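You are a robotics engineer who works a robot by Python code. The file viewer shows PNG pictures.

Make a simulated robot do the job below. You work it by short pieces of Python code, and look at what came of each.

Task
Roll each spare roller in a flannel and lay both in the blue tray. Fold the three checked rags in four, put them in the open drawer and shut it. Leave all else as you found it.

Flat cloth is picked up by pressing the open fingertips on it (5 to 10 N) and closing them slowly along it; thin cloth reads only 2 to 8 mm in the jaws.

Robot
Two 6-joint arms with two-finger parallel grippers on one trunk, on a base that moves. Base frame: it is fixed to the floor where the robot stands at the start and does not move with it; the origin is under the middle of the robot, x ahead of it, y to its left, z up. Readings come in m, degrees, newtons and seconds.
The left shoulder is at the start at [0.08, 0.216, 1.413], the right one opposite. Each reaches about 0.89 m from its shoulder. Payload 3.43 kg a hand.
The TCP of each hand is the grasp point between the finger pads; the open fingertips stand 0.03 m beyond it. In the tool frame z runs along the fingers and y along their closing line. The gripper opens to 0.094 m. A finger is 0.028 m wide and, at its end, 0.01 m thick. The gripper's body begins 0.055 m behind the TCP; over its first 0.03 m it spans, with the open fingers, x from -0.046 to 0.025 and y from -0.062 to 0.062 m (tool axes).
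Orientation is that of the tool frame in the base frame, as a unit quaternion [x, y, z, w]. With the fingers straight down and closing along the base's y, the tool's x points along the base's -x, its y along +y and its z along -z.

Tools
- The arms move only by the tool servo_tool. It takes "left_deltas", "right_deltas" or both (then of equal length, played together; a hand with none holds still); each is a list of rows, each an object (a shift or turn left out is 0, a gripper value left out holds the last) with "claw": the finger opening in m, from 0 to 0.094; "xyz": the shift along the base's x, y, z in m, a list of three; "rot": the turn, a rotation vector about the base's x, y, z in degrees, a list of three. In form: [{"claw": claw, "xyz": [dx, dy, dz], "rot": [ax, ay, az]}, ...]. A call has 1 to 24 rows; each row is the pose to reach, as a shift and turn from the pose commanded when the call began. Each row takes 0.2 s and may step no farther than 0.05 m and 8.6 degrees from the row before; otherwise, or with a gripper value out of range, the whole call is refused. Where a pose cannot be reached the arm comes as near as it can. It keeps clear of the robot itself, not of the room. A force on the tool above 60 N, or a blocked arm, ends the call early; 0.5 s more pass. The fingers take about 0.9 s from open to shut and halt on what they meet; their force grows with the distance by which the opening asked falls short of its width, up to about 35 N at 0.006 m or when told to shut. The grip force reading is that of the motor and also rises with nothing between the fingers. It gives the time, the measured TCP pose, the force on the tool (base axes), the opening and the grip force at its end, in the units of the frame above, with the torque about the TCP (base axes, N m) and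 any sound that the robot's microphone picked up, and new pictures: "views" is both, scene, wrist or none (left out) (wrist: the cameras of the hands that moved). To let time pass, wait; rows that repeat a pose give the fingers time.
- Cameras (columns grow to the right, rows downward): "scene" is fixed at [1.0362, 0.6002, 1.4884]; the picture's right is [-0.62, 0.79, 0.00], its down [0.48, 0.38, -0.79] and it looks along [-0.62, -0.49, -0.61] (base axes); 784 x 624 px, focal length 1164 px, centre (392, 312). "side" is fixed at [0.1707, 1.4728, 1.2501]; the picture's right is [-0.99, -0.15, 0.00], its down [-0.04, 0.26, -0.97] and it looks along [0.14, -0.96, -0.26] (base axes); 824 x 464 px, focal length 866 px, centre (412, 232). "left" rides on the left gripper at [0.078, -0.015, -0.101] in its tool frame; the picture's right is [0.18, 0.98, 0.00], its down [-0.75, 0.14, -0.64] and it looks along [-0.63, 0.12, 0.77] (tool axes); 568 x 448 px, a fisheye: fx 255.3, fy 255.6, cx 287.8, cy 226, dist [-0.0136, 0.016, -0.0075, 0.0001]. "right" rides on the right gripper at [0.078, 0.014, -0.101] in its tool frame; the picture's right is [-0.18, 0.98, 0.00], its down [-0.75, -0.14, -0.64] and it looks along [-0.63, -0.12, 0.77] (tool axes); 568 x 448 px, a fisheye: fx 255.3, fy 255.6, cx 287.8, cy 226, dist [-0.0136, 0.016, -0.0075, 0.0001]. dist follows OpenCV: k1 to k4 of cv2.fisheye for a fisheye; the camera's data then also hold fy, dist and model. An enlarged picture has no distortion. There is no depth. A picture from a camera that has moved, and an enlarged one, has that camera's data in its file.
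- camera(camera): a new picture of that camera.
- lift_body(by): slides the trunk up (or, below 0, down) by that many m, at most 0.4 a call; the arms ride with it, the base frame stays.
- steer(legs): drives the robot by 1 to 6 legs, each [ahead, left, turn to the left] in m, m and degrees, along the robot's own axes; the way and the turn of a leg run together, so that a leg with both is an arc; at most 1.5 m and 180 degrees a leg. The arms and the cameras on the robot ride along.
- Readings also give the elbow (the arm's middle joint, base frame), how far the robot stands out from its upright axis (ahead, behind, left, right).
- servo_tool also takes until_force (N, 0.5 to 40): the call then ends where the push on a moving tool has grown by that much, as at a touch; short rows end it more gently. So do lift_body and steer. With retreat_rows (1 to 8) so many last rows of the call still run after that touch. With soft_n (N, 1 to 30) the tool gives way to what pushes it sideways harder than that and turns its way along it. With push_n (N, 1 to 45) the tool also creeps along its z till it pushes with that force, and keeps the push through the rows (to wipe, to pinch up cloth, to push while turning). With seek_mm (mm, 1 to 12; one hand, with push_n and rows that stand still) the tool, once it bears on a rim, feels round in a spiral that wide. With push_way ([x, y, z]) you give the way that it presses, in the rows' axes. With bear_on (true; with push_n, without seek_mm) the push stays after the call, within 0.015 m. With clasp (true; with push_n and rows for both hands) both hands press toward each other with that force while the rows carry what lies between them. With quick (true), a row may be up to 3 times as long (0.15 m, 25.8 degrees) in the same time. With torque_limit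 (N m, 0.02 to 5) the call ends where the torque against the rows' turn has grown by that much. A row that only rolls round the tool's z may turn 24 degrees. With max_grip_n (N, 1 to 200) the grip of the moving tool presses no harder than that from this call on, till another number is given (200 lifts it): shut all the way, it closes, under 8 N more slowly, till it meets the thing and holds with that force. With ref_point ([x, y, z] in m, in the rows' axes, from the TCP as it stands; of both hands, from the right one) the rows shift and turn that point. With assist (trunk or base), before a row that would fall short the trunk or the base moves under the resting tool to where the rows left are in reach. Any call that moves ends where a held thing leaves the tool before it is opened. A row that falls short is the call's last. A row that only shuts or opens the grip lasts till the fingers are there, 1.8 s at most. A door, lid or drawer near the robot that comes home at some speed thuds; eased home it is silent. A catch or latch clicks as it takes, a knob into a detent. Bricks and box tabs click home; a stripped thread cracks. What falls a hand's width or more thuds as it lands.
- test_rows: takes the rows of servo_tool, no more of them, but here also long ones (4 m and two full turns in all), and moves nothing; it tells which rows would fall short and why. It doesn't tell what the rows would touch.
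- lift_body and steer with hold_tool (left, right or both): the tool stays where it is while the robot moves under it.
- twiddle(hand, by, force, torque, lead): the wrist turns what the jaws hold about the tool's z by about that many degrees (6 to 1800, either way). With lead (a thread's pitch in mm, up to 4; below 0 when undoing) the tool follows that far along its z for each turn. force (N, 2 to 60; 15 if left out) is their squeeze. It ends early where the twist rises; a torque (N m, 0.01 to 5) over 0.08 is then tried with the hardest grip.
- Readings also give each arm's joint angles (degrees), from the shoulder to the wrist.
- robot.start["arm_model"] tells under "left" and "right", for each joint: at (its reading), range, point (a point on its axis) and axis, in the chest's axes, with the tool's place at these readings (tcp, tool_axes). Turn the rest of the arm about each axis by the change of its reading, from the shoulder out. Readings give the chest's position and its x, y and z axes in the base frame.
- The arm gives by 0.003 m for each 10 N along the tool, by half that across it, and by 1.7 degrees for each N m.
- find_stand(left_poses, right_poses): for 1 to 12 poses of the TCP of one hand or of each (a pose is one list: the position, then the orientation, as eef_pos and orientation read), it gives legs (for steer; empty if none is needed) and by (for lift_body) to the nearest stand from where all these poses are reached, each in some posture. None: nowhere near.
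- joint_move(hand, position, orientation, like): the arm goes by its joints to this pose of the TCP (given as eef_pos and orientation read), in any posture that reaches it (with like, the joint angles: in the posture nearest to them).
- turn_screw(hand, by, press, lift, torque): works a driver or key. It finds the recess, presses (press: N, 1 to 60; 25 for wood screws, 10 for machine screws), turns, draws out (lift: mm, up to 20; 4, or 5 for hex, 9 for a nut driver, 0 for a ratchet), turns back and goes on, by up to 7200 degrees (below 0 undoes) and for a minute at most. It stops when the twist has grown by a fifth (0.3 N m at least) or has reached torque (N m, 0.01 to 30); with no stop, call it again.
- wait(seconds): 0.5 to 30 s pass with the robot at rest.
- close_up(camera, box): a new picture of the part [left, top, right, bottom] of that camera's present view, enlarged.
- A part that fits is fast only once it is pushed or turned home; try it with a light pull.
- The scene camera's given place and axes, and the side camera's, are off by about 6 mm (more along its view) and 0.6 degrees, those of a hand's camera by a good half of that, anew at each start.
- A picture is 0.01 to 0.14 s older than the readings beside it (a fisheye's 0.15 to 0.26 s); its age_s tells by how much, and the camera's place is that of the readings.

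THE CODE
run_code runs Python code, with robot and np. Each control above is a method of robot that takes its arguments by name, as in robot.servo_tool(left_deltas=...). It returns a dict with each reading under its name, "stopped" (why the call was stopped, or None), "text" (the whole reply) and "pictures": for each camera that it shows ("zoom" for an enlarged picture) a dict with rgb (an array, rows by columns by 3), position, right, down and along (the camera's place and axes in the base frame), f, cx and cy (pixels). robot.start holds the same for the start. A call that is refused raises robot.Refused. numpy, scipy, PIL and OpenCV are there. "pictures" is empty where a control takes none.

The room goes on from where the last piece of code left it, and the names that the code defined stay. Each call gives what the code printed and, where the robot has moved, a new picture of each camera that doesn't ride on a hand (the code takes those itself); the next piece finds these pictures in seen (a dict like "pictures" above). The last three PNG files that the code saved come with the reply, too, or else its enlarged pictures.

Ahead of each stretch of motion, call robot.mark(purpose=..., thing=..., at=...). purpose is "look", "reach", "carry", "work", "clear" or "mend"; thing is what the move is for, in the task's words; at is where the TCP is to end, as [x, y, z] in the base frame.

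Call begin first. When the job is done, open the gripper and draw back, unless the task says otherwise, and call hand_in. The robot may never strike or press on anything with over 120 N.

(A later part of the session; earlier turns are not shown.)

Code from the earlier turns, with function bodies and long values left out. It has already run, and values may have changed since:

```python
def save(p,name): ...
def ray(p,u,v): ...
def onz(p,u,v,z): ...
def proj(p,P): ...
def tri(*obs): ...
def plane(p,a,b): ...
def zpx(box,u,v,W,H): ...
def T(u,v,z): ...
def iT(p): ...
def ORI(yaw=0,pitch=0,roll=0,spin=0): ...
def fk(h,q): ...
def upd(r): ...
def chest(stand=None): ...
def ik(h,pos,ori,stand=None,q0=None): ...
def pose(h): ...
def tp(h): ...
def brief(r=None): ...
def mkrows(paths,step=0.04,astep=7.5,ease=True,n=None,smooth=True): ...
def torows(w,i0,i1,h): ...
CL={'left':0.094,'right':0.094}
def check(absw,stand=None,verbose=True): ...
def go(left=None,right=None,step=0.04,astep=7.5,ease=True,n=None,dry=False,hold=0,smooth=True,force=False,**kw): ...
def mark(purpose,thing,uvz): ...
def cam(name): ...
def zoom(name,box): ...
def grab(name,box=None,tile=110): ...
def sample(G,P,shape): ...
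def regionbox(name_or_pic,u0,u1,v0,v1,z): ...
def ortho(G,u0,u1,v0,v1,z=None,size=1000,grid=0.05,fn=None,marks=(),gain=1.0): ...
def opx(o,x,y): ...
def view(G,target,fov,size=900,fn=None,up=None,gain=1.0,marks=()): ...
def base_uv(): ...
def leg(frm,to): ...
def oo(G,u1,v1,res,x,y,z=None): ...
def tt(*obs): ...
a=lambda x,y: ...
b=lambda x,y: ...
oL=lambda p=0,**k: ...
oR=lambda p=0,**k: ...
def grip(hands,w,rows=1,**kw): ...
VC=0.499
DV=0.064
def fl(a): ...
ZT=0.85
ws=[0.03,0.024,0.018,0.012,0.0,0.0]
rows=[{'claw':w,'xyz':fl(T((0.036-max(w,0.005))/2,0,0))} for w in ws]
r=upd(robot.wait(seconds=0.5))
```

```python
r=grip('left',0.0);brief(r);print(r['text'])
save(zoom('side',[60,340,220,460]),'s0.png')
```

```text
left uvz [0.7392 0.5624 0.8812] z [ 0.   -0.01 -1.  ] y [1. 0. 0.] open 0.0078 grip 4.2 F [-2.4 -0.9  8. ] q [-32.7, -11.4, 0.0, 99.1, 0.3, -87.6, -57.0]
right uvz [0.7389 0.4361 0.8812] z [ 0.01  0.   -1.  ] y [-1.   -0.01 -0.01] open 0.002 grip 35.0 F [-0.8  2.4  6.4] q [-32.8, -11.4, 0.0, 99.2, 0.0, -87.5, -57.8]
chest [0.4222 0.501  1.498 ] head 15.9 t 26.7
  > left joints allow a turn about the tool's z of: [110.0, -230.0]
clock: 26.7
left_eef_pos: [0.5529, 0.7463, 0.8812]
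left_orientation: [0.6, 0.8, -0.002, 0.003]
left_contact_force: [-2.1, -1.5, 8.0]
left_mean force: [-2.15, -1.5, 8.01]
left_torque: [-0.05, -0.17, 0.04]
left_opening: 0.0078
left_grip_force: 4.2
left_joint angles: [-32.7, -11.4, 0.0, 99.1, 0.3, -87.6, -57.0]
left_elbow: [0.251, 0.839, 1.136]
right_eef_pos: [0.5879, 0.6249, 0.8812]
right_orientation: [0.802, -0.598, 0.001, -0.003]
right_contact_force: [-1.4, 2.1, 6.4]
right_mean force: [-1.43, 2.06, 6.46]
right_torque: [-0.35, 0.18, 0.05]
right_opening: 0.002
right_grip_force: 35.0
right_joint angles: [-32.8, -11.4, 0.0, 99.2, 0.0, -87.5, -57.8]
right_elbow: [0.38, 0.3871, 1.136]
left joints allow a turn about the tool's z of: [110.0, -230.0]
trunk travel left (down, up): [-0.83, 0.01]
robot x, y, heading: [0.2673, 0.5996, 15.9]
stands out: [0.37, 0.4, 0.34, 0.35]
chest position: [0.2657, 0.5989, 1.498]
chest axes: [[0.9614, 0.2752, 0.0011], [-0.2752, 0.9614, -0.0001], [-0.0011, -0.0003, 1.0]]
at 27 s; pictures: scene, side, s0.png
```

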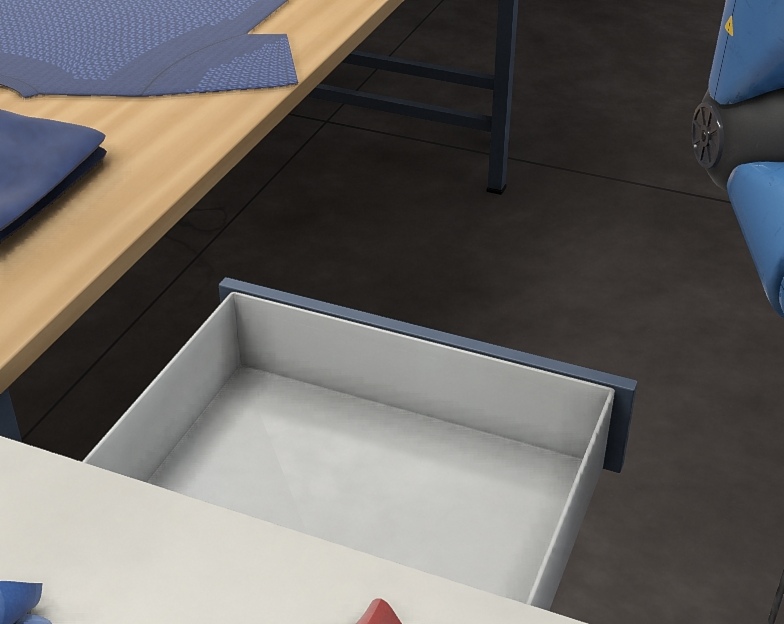

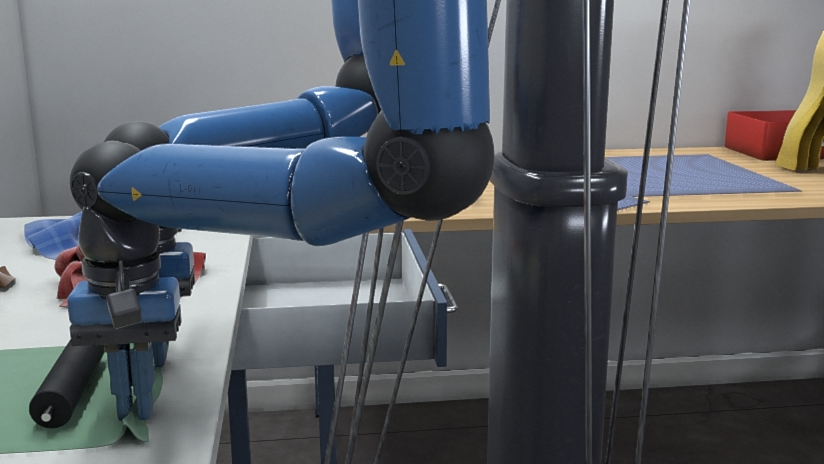

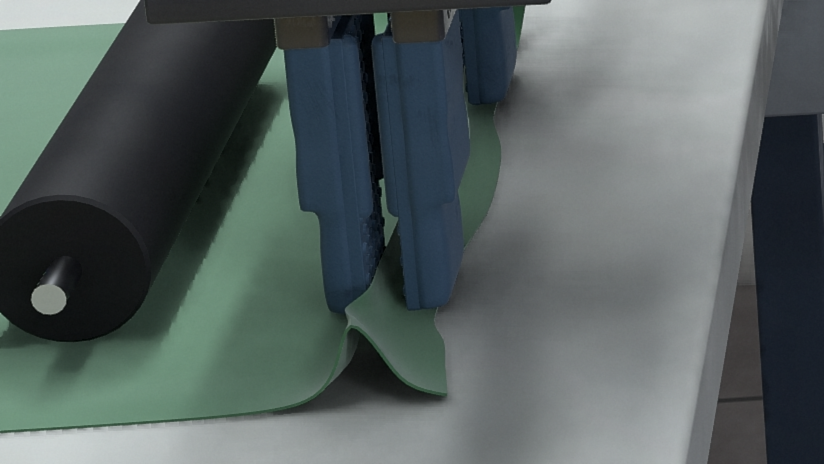

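```python
r=upd(robot.servo_tool(left_deltas=[{'xyz':[0,0,0.003],'claw':0.004},{'xyz':[0,0,0.005],'claw':0.0},{'xyz':[0,0,0.007]}],right_deltas=[{'xyz':[0,0,0.003]},{'xyz':[0,0,0.005]},{'xyz':[0,0,0.007]}]));brief(r)
save(zoom('side',[60,340,220,460]),'s0.png');save(zoom('left',[200,50,400,230]),'l.png')
```

```text
left uvz [0.7393 0.5627 0.8857] z [-0.  0. -1.] y [ 1.  0. -0.] open 0.002 grip 8.4 F [-0.4 -2.  -0.6] q [-32.9, -11.4, 0.0, 100.1, 0.1, -88.7, -56.8]
right uvz [0.7394 0.4354 0.8852] z [ 0. -0. -1.] y [-1.   -0.01 -0.  ] open 0.002 grip 35.3 F [ 1.1  1.5 -1.4] q [-32.8, -11.6, 0.0, 100.1, -0.1, -88.3, -57.8]
chest [0.4238 0.5009 1.498 ] head 15.9 t 27.7
  > left joints allow a turn about the tool's z of: [110.0, -230.0]
  > right joints allow a turn about the tool's z of: [230.0, -110.0]
at 28 s; pictures: scene, side, s0.png, l.png
```

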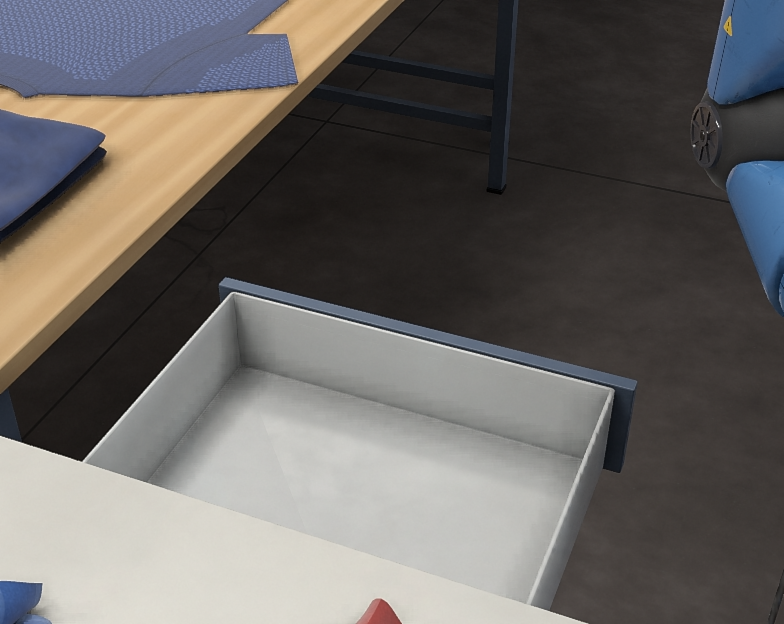

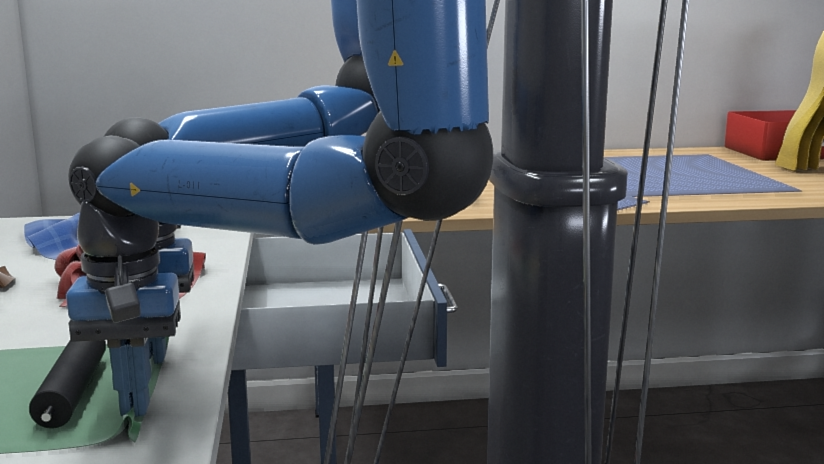

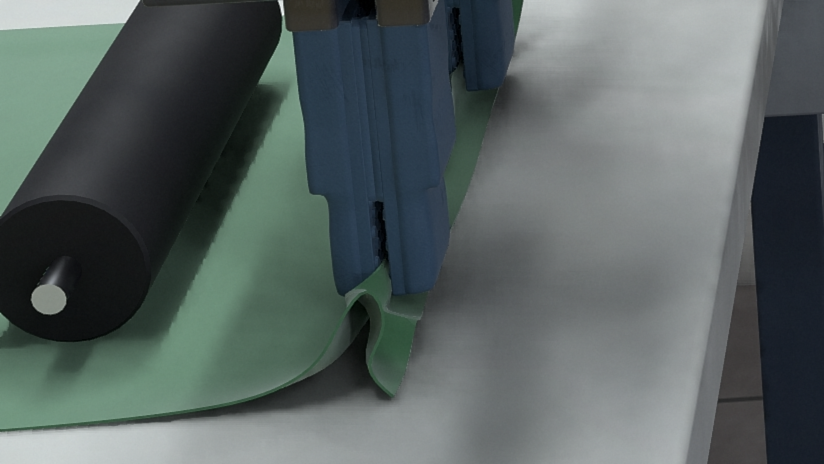

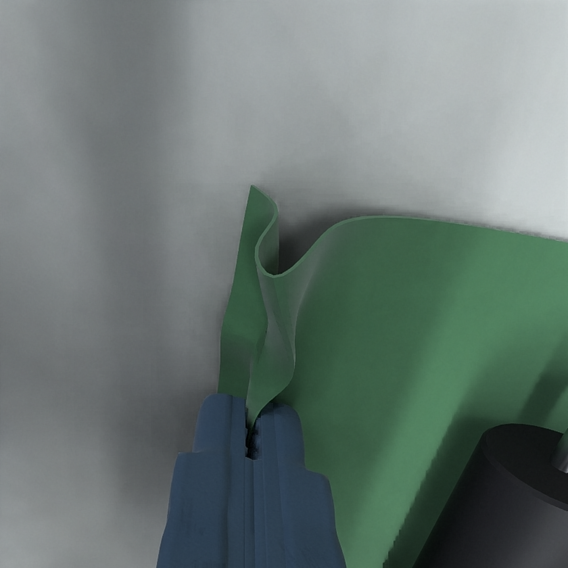

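```python
def tip(uv_z,ori,e=0.03):
    """TCP uvz for a point e beyond the TCP along the fingers"""
    return np.array(uv_z,float)-e*iT(ori.apply([0,0,1]))
def both(wps,vc,dv,e=0.03):
    """wps: (u,z,pitch,claw) of the point e beyond the TCP"""
    return dict(left=[(tip((u,vc+dv,z),oL(p),e),oL(p),c) for u,z,p,c in wps],right=[(tip((u,vc-dv,z),oR(p),e),oR(p),c) for u,z,p,c in wps])
UC,ZC=0.8146,0.872
w=[(UC-0.068,ZC+0.003,-4,None),(UC-0.054,ZC+0.024,-10,None),(UC-0.023,ZC+0.039,-22,None),(UC-0.004,ZC+0.036,-32,None),(UC+0.005,ZC+0.030,-40,None)]
mark('work','green flannel',both(w,VC,DV)['right'][-1][0])
r=go(**both(w,VC,DV),step=0.015,astep=5);brief(r)
save(zoom('side',[0,300,200,460]),'s0.png');save(cam('left'),'l.png');save(cam('right'),'r.png')
```

```text
left rows 11 maxerr 6.9 bad [np.int64(8), np.int64(9), np.int64(10), np.int64(11)] qmin [ -32.9  -11.4    0.    51.3    0.1 -115.   -70.4] qmax [-18.   25.7   0.  100.9  12.9 -88.7 -56.8] maxdq 10.8
right rows 11 maxerr 7.0 bad [np.int64(8), np.int64(9), np.int64(10), np.int64(11)] qmin [ -32.8  -11.5    0.    51.1   -0.1 -115.   -70.8] qmax [-18.   25.9   0.  100.9  12.6 -88.3 -57.8] maxdq 10.8
Traceback (most recent call last):
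  File "code19", line 10, in <module>
    r=go(**both(w,VC,DV),step=0.015,astep=5);brief(r)
  File "code5", line 62, in go
    if bad>3 and not force: raise RuntimeError('path not reachable')
                            ^^^^^^^^^^^^^^^^^^^^^^^^^^^^^^^^^^^^^^^^
RuntimeError: path not reachable
at 28 s; pictures: none, as the robot has not moved
```

```python
def minpitch(u,z,e,stand=None,v=None):
    v=VC+DV if v is None else v
    q=[-25,10,0,70,0,-95,-65];best=None
    for p in range(0,-70,-2):
        q,er=ik('left',T(*tip((u,v,z),oL(p),e)),oL(p),stand,q)
        if er>0.7 or q[3]<12: break
        best=(p,q[3],q[5])
    return best
for z in(0.875,0.885,0.902,0.911):
    print(z,[(u,minpitch(u,z,0.028)) for u in(0.77,0.79,0.81,0.83,0.85)])
```

```text
0.875 [(0.77, (-54, np.float64(19.5), np.float64(-106.9))), (0.79, (-50, np.float64(24.2), np.float64(-106.8))), (0.81, (-46, np.float64(27.2), np.float64(-105.8))), (0.83, (-44, np.float64(12.5), np.float64(-97.3))), (0.85, (-40, np.float64(18.4), np.float64(-97.7)))]
0.885 [(0.77, (-34, np.float64(71.0), np.float64(-114.9))), (0.79, (-52, np.float64(22.5), np.float64(-108.4))), (0.81, (-48, np.float64(25.6), np.float64(-107.5))), (0.83, (-44, np.float64(27.7), np.float64(-106.0))), (0.85, (-42, np.float64(12.5), np.float64(-97.2)))]
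0.902 [(0.77, (-26, np.float64(84.1), np.float64(-114.9))), (0.79, (-28, np.float64(77.9), np.float64(-115.0))), (0.81, (-30, np.float64(70.8), np.float64(-114.7))), (0.83, (-48, np.float64(19.6), np.float64(-106.6))), (0.85, (-44, np.float64(22.0), np.float64(-105.2)))]
0.911 [(0.77, (-22, np.float64(89.9), np.float64(-114.4))), (0.79, (-24, np.float64(84.1), np.float64(-114.9))), (0.81, (-26, np.float64(77.7), np.float64(-115.0))), (0.83, (-30, np.float64(67.8), np.float64(-115.0))), (0.85, (-46, np.float64(14.0), np.float64(-103.5)))]
at 28 s; pictures: none, as the robot has not moved
```

```python
w=[(UC-0.068,ZC+0.003,-3,None),(UC-0.054,ZC+0.024,-8,None),(UC-0.023,ZC+0.039,-16,None),(UC-0.004,ZC+0.036,-23,None),(UC+0.006,ZC+0.029,-29,None)]
mark('work','green flannel',both(w,VC,DV)['right'][-1][0])
r=go(**both(w,VC,DV),step=0.015,astep=5);brief(r)
save(zoom('side',[0,300,200,460]),'s0.png');save(cam('left'),'l.png');save(cam('right'),'r.png')
```

```text
left uvz [0.8354 0.563  0.9271] z [-0.48 -0.   -0.88] y [ 0.88  0.   -0.48] open 0.002 grip 8.0 F [ 0.3 -4.   0. ] q [-19.4, 16.8, 0.0, 69.9, 10.3, -113.7, -68.4]
right uvz [0.8346 0.4347 0.9275] z [-0.48  0.01 -0.88] y [-0.88  0.    0.48] open 0.002 grip 35.0 F [1.  1.4 0. ] q [-19.3, 16.8, 0.0, 70.1, 10.2, -113.8, -68.7]
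chest [0.4241 0.5009 1.498 ] head 15.9 t 30.3
  > left joints allow a turn about the tool's z of: [100.0, -240.0]
  > right joints allow a turn about the tool's z of: [240.0, -100.0]
at 31 s; pictures: scene, side, s0.png, l.png, r.png
```

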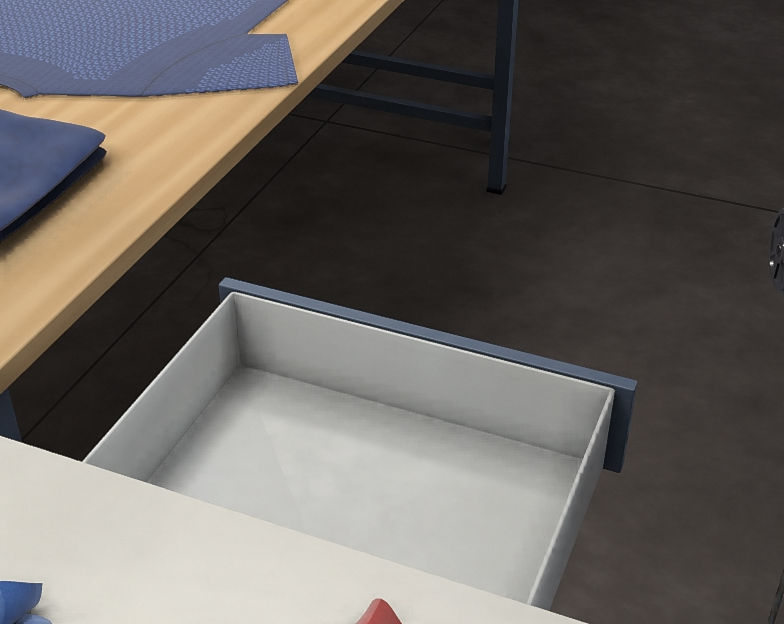

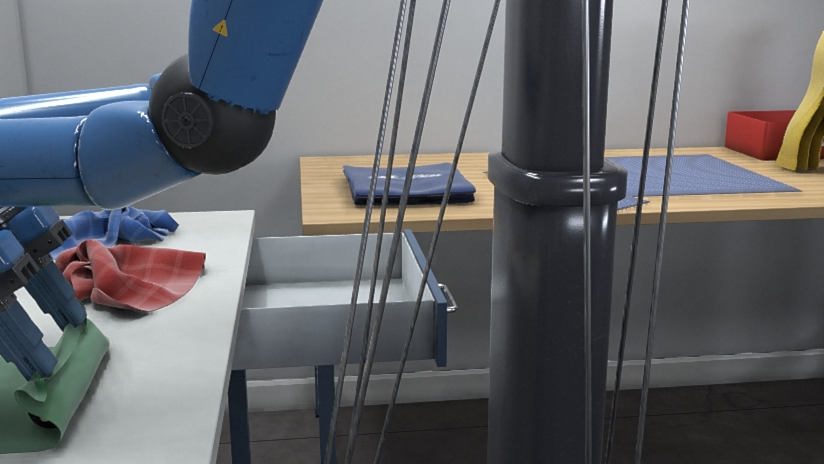

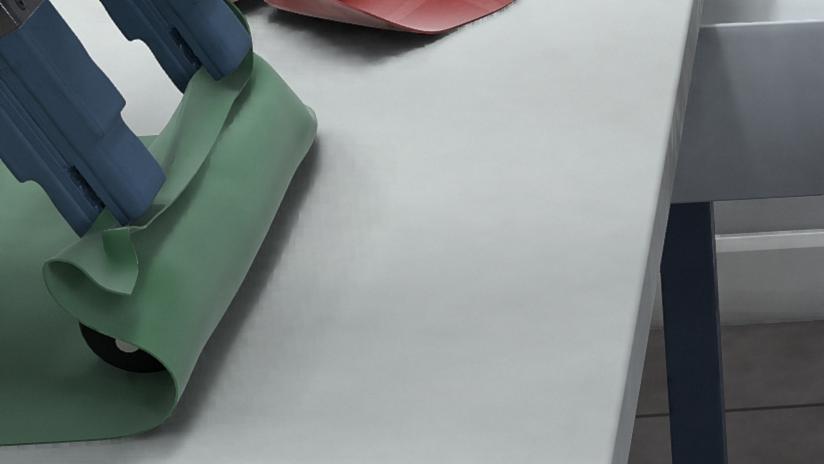

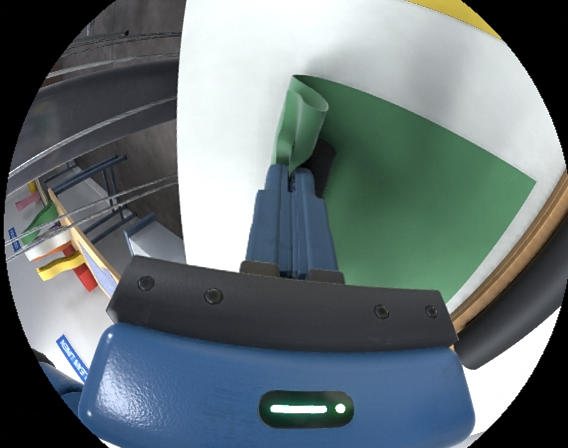

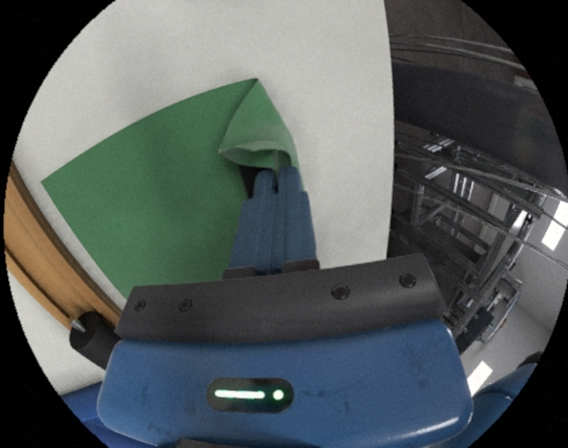

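```python
mark('work','green flannel',tp('right'))
r=grip(['left','right'],0.056);brief(r)
save(zoom('side',[0,300,200,460]),'s0.png');save(cam('left'),'l.png');save(cam('right'),'r.png')
```

```text
left uvz [0.8353 0.5635 0.9267] z [-0.48 -0.   -0.88] y [ 0.88 -0.01 -0.48] open 0.0563 grip 0.2 F [ 0.3 -2.4 -0.4] q [-19.3, 16.9, 0.0, 69.7, 10.2, -113.7, -68.9]
right uvz [0.8349 0.4344 0.9269] z [-0.49  0.   -0.87] y [-0.87  0.01  0.49] open 0.0557 grip 0.0 F [ 1.   0.6 -0.1] q [-19.2, 17.1, 0.0, 69.3, 10.2, -113.9, -68.7]
chest [0.424  0.5009 1.498 ] head 15.9 t 31.7
  > left joints allow a turn about the tool's z of: [100.0, -240.0]
  > right joints allow a turn about the tool's z of: [240.0, -100.0]
at 32 s; pictures: scene, side, s0.png, l.png, r.png
```

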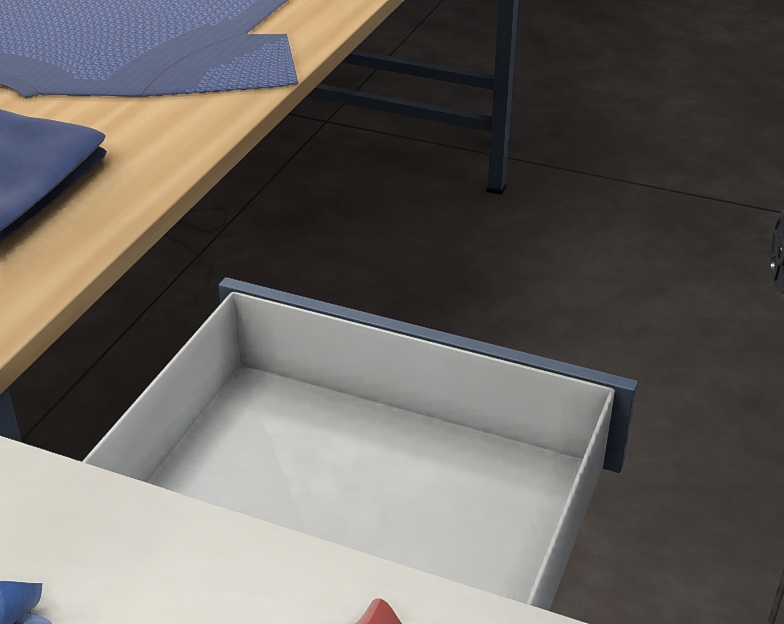

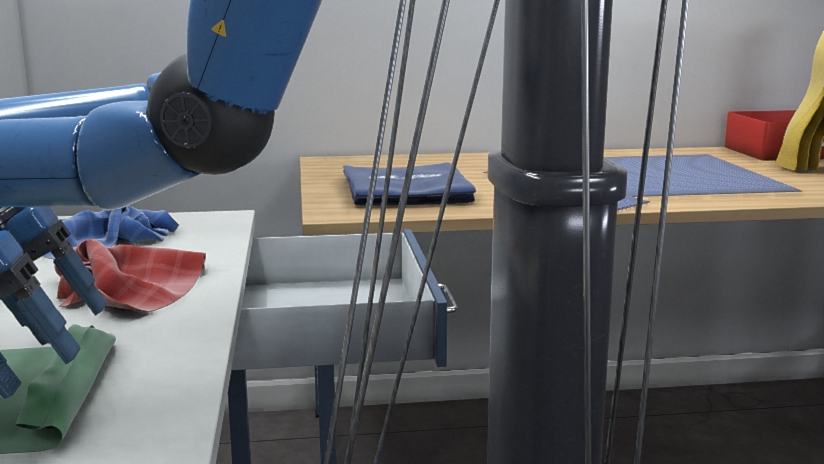

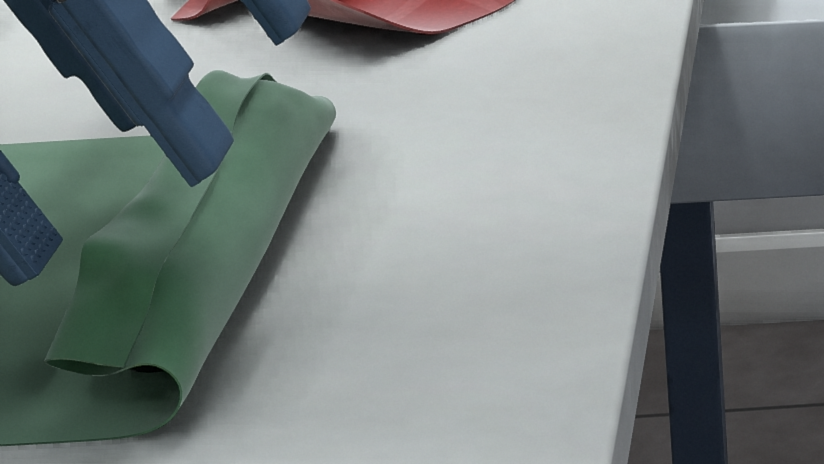

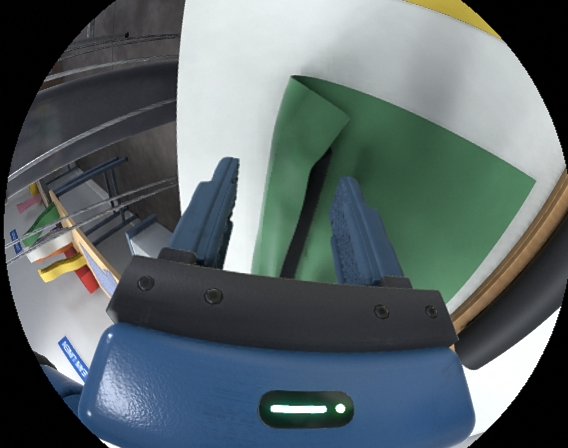

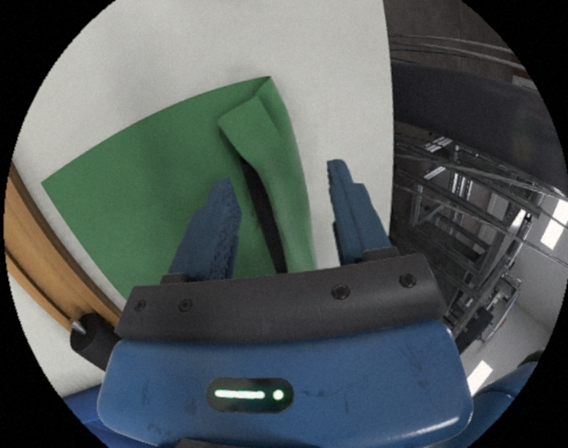

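```python
o=ortho('left',0.76,0.88,0.42,0.66,z=0.885,fn='a.png',size=900,grid=0.01,gain=1.3)
o=ortho('right',0.76,0.88,0.34,0.58,z=0.885,fn='b.png',size=900,grid=0.01,gain=1.3)
save(zoom('side',[0,360,110,460]),'s0.png')
```

```text
at 32 s; pictures: a.png, b.png, s0.png
```

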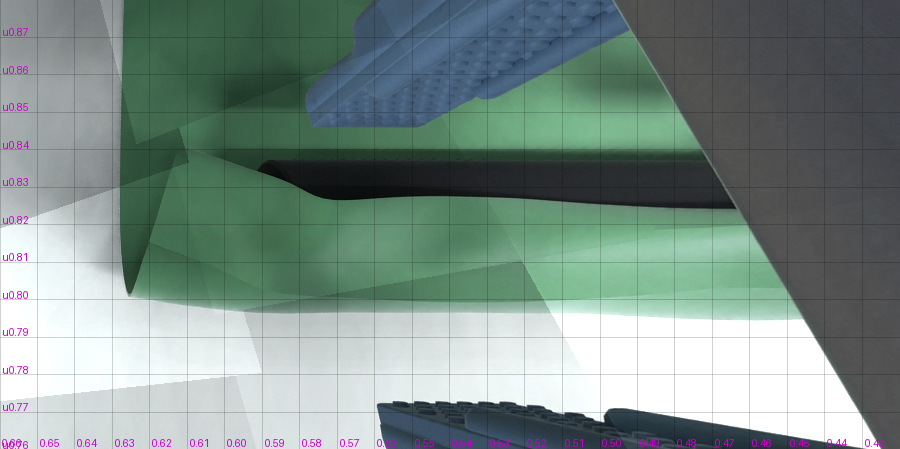

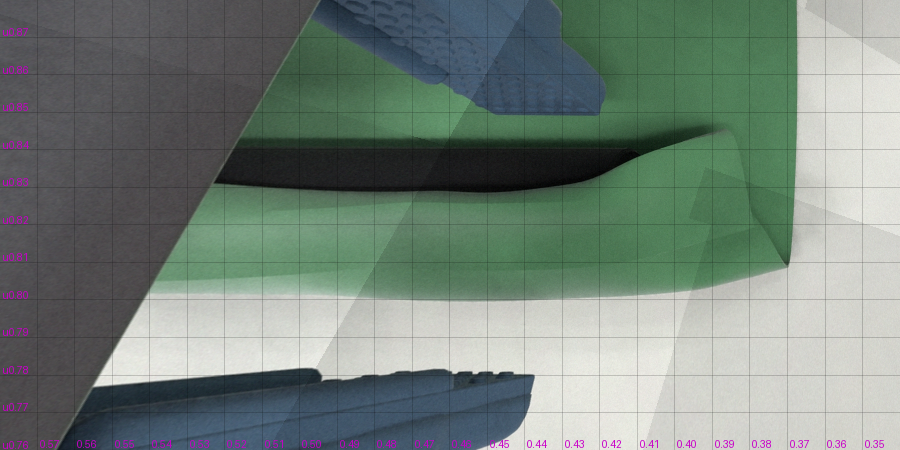

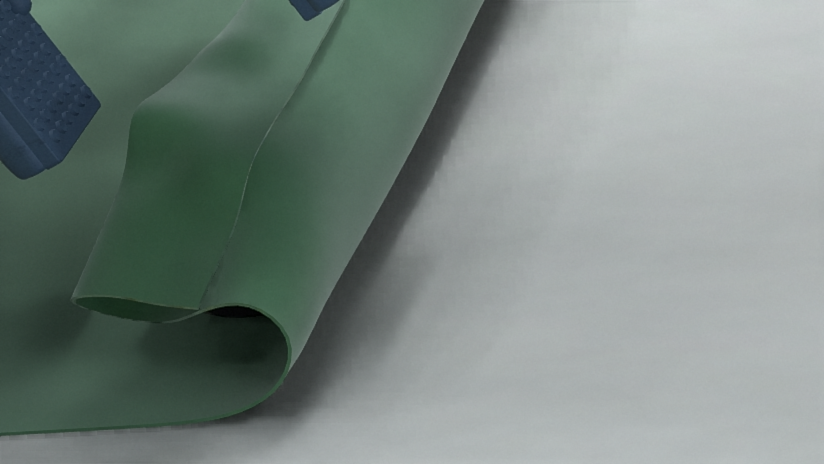

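```python
w=[(0.822,0.916,-18,0.04),(0.802,0.915,-5,0.018),(UC-0.021,0.899,0,0.018)]
mark('work','roller in green flannel',(UC+0.067,VC-DV,0.925))
r=go(**both(w,VC,DV),step=0.02,astep=7);brief(r)
def slide(du,n,pre=2,N=5,hands=('left','right'),dz=0.0):
    rows=[{'xyz':[0,0,-0.001]}]*pre+[{'xyz':fl(T(du*(i+1)/n,0,(-0.001 if pre else 0)+dz*(i+1)/n))} for i in range(n)]
    return upd(robot.servo_tool(**{h+'_deltas':rows for h in hands},push_n=N))
r=slide(0.044,7);brief(r)
save(zoom('side',[0,320,160,460]),'s0.png');save(cam('left'),'l.png');save(cam('right'),'r.png')
```

```text
left uvz [0.7937 0.5624 0.9299] z [ 0. -0. -1.] y [1. 0. 0.] open 0.0183 grip 0.0 F [-0.7 -0.8 -0.5] q [-27.8, -4.8, 0.0, 101.7, 0.0, -96.7, -61.7]
right uvz [0.7938 0.4352 0.9292] z [ 0.  0. -1.] y [-1.   -0.01 -0.  ] open 0.018 grip 0.0 F [ 1.5  0.5 -0.6] q [-27.6, -4.8, 0.0, 101.6, 0.0, -96.5, -63.0]
chest [0.4246 0.5009 1.498 ] head 15.9 t 33.5
  > left joints allow a turn about the tool's z of: [110.0, -230.0]
  > right joints allow a turn about the tool's z of: [230.0, -110.0]
left uvz [0.8372 0.5628 0.9193] z [ 0.   -0.01 -1.  ] y [1. 0. 0.] open 0.0177 grip 0.0 F [-1.9 -1.9  2.1] q [-24.4, 1.5, 0.0, 92.8, 0.3, -94.2, -65.2]
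right uvz [0.8372 0.435  0.9204] z [ 0.  0. -1.] y [-1.   -0.01 -0.  ] open 0.0183 grip 0.7 F [-2.   0.5  5.2] q [-24.3, 1.6, 0.0, 92.9, 0.1, -94.5, -66.2]
chest [0.4229 0.501  1.498 ] head 15.9 t 36.3
  > left joints allow a turn about the tool's z of: [100.0, -230.0]
  > right joints allow a turn about the tool's z of: [230.0, -100.0]
at 38 s; pictures: scene, side, s0.png, l.png, r.png
```

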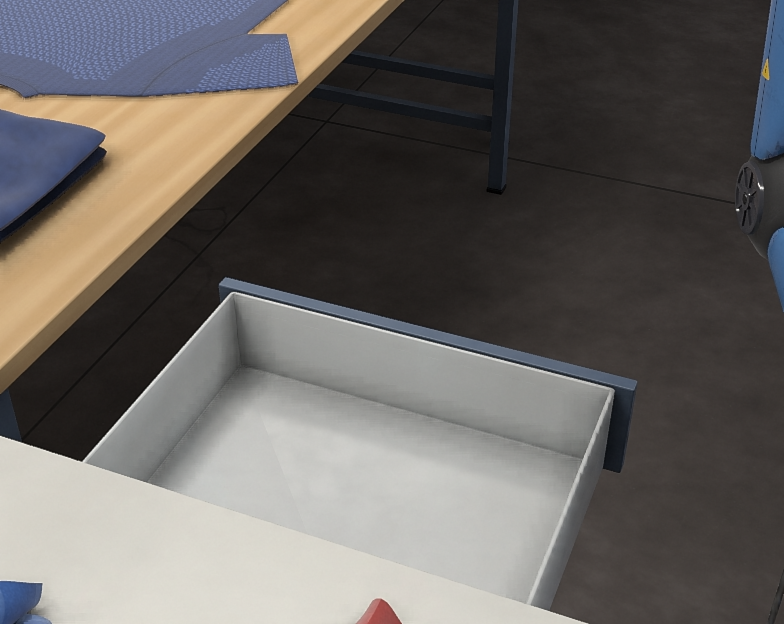

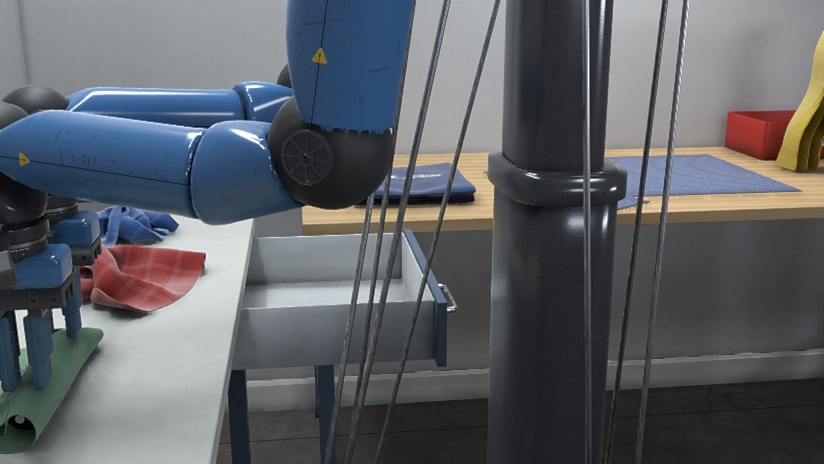

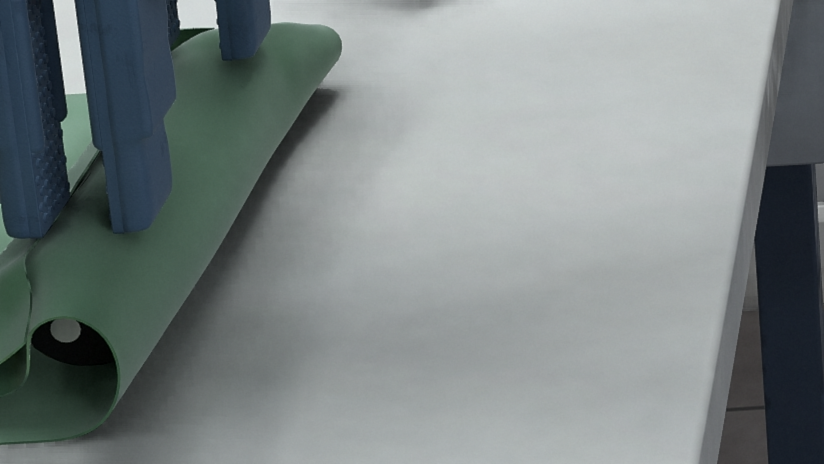

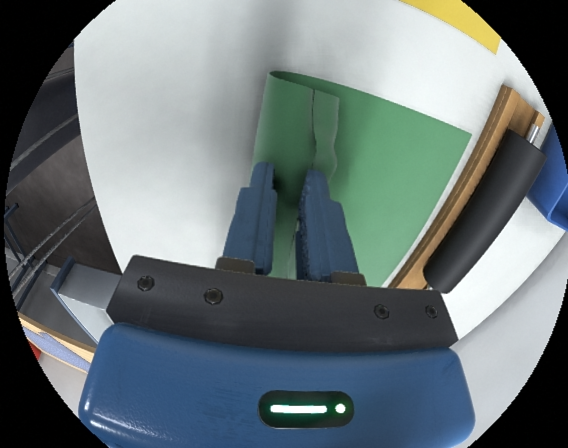

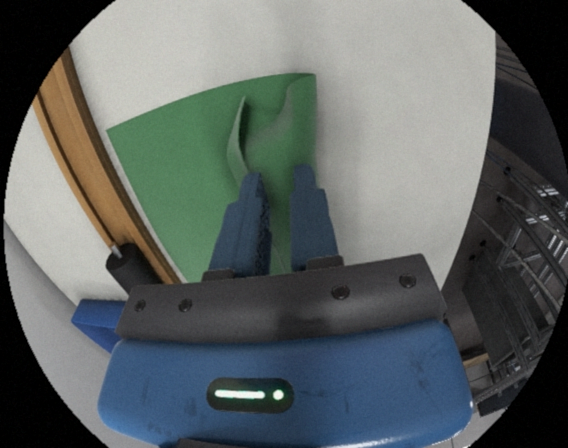

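```python
r=slide(0.040,7,pre=0,dz=0.002);brief(r)
save(zoom('left',[200,30,420,230]),'l.png');save(zoom('right',[160,30,380,230]),'r.png')
o=ortho('left',0.78,1.0,0.42,0.66,z=0.872,fn='a.png',size=700,grid=0.02,gain=1.2)
```

```text
left uvz [0.8766 0.5629 0.9191] z [-0.   -0.01 -1.  ] y [ 1.  0. -0.] open 0.0177 grip 0.9 F [-2.8 -1.5  4.3] q [-22.0, 7.4, 0.0, 85.7, 0.3, -93.1, -67.6]
right uvz [0.8772 0.4351 0.9203] z [ 0.  0. -1.] y [-1.   -0.01 -0.  ] open 0.018 grip 1.0 F [-2.7 -1.1  3.9] q [-22.0, 7.6, 0.0, 85.7, 0.1, -93.3, -68.6]
chest [0.4228 0.5009 1.498 ] head 15.9 t 40.0
  > left joints allow a turn about the tool's z of: [100.0, -240.0]
  > right joints allow a turn about the tool's z of: [240.0, -100.0]
at 40 s; pictures: scene, side, l.png, r.png, a.png
```

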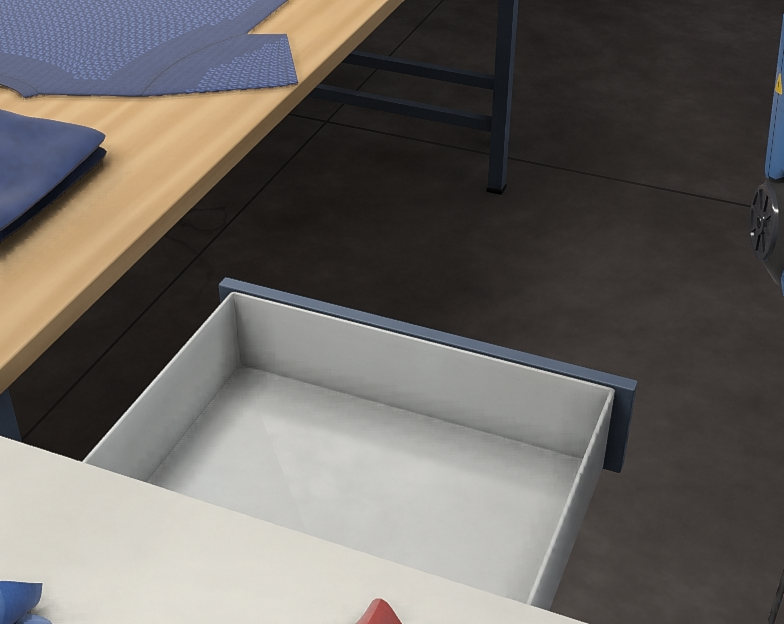

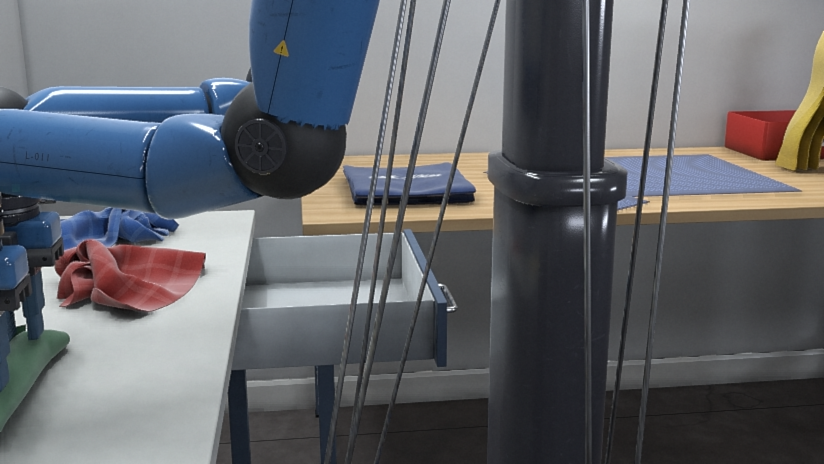

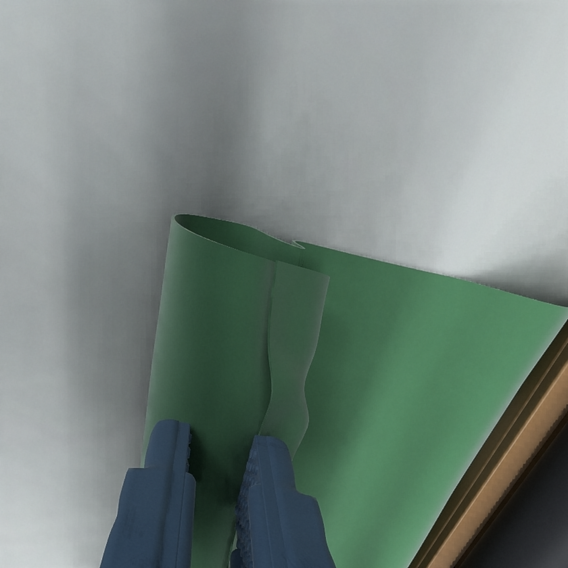

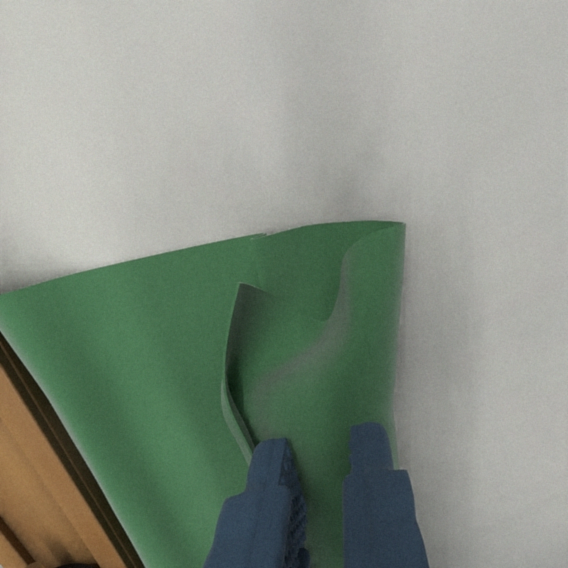

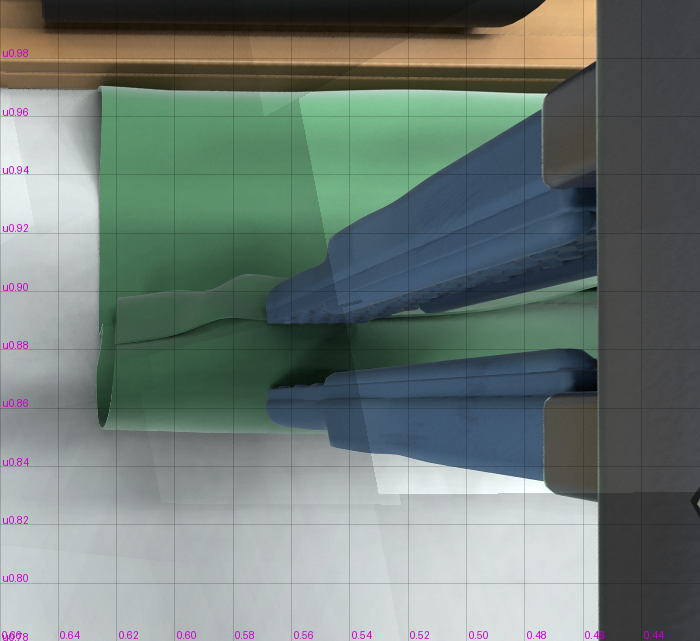

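```python
CAMT={'left':dict(p=[0.078,-0.015,-0.101]),'right':dict(p=[0.078,0.014,-0.101])}
for h in CAMT:
    c=cam(h);p,o=pose(h)
    CAMT[h]={k:(o.inv().apply(np.array(c[k])-(p if k=='position' else 0)) if k in('position','right','down','along') else c[k]) for k in c if k!='rgb'}
def camat(h,uvz,ori):
    c=dict(CAMT[h])
    for k in('right','down','along'): c[k]=ori.apply(c[k])
    c['position']=T(*uvz)+ori.apply(c['position']);return c
print('half: far right',iT(onz(camat('right',(0.8372,0.435,0.9204),oR()),107,130,ZT)),'far left',iT(onz(camat('left',(0.8372,0.5628,0.9193),oL()),471,134,ZT)))
print('before: far right',iT(onz(camat('right',(0.8349,0.4344,0.9269),oR(-29)),42,183,ZT)),'far left',iT(onz(camat('left',(0.8353,0.5635,0.9267),oL(-29)),534,182,ZT)))
o=ortho('left',0.82,1.03,0.52,0.70,fn='a.png',size=900,grid=0.02,gain=1.3)
o=ortho('right',0.82,1.03,0.30,0.48,fn='b.png',size=900,grid=0.02,gain=1.3)
```

```text
half: far right [0.9752 0.3711 0.85  ] far left [0.977 0.624 0.85 ]
before: far right [0.9707 0.3738 0.85  ] far left [0.9694 0.6244 0.85  ]
at 40 s; pictures: a.png, b.png
```

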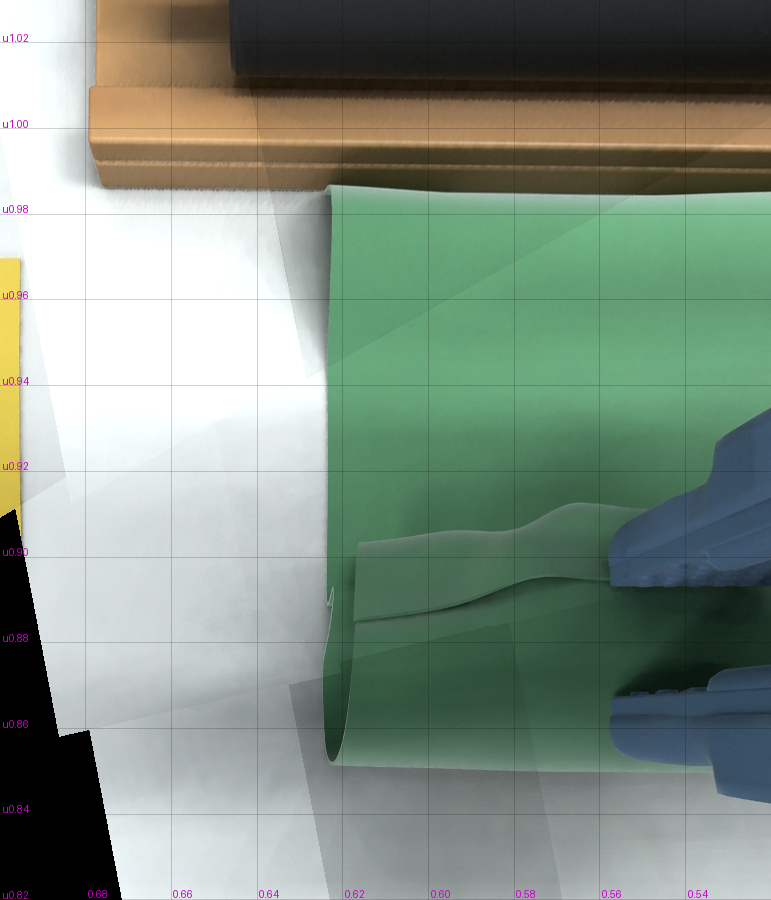

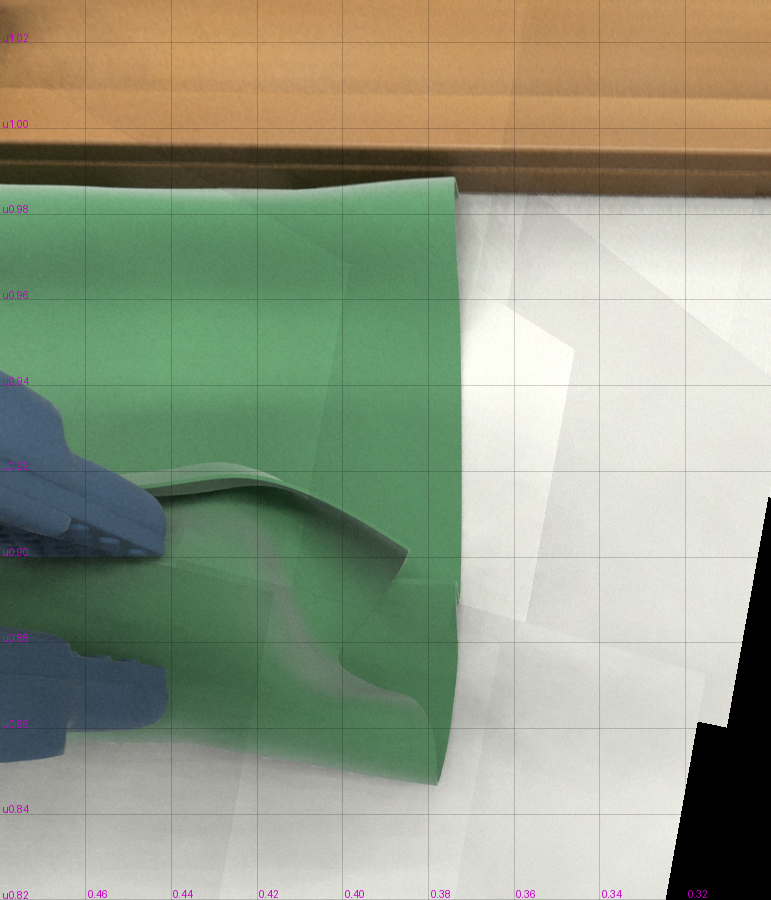

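```python
UC,ZC=0.8765,0.8715;E=0.024
def axisback(u,z,p,d): return (u-d*np.sin(np.radians(p)),z+d*np.cos(np.radians(p)))
w=[(0.875,0.905,6,0.058),(*axisback(UC,ZC,20,0.032),20,0.058),(UC,ZC,24,0.058)]
mark('mend','roller in green flannel',both(w,VC,DV,E)['right'][-1][0])
r=go(**both(w,VC,DV,E),step=0.012,astep=6);brief(r)
save(zoom('left',[170,30,420,230]),'l.png');save(zoom('right',[150,30,400,230]),'r.png')
```

```text
left uvz [0.8672 0.5629 0.8932] z [ 0.4   0.   -0.91] y [0.91 0.   0.4 ] open 0.0577 grip 0.1 F [-0.3 -0.   4.5] q [-28.6, -5.1, 0.0, 92.1, -12.5, -66.4, -58.0]
right uvz [0.8664 0.4347 0.8934] z [ 0.41 -0.   -0.91] y [-0.91  0.   -0.41] open 0.0577 grip 0.0 F [ 1.2 -0.3  1.7] q [-28.4, -5.5, 0.0, 92.4, -12.4, -65.8, -58.6]
chest [0.4226 0.5008 1.4982] head 15.9 t 42.3
  > left joints allow a turn about the tool's z of: [110.0, -230.0]
  > right joints allow a turn about the tool's z of: [230.0, -110.0]
at 42 s; pictures: scene, side, l.png, r.png
```

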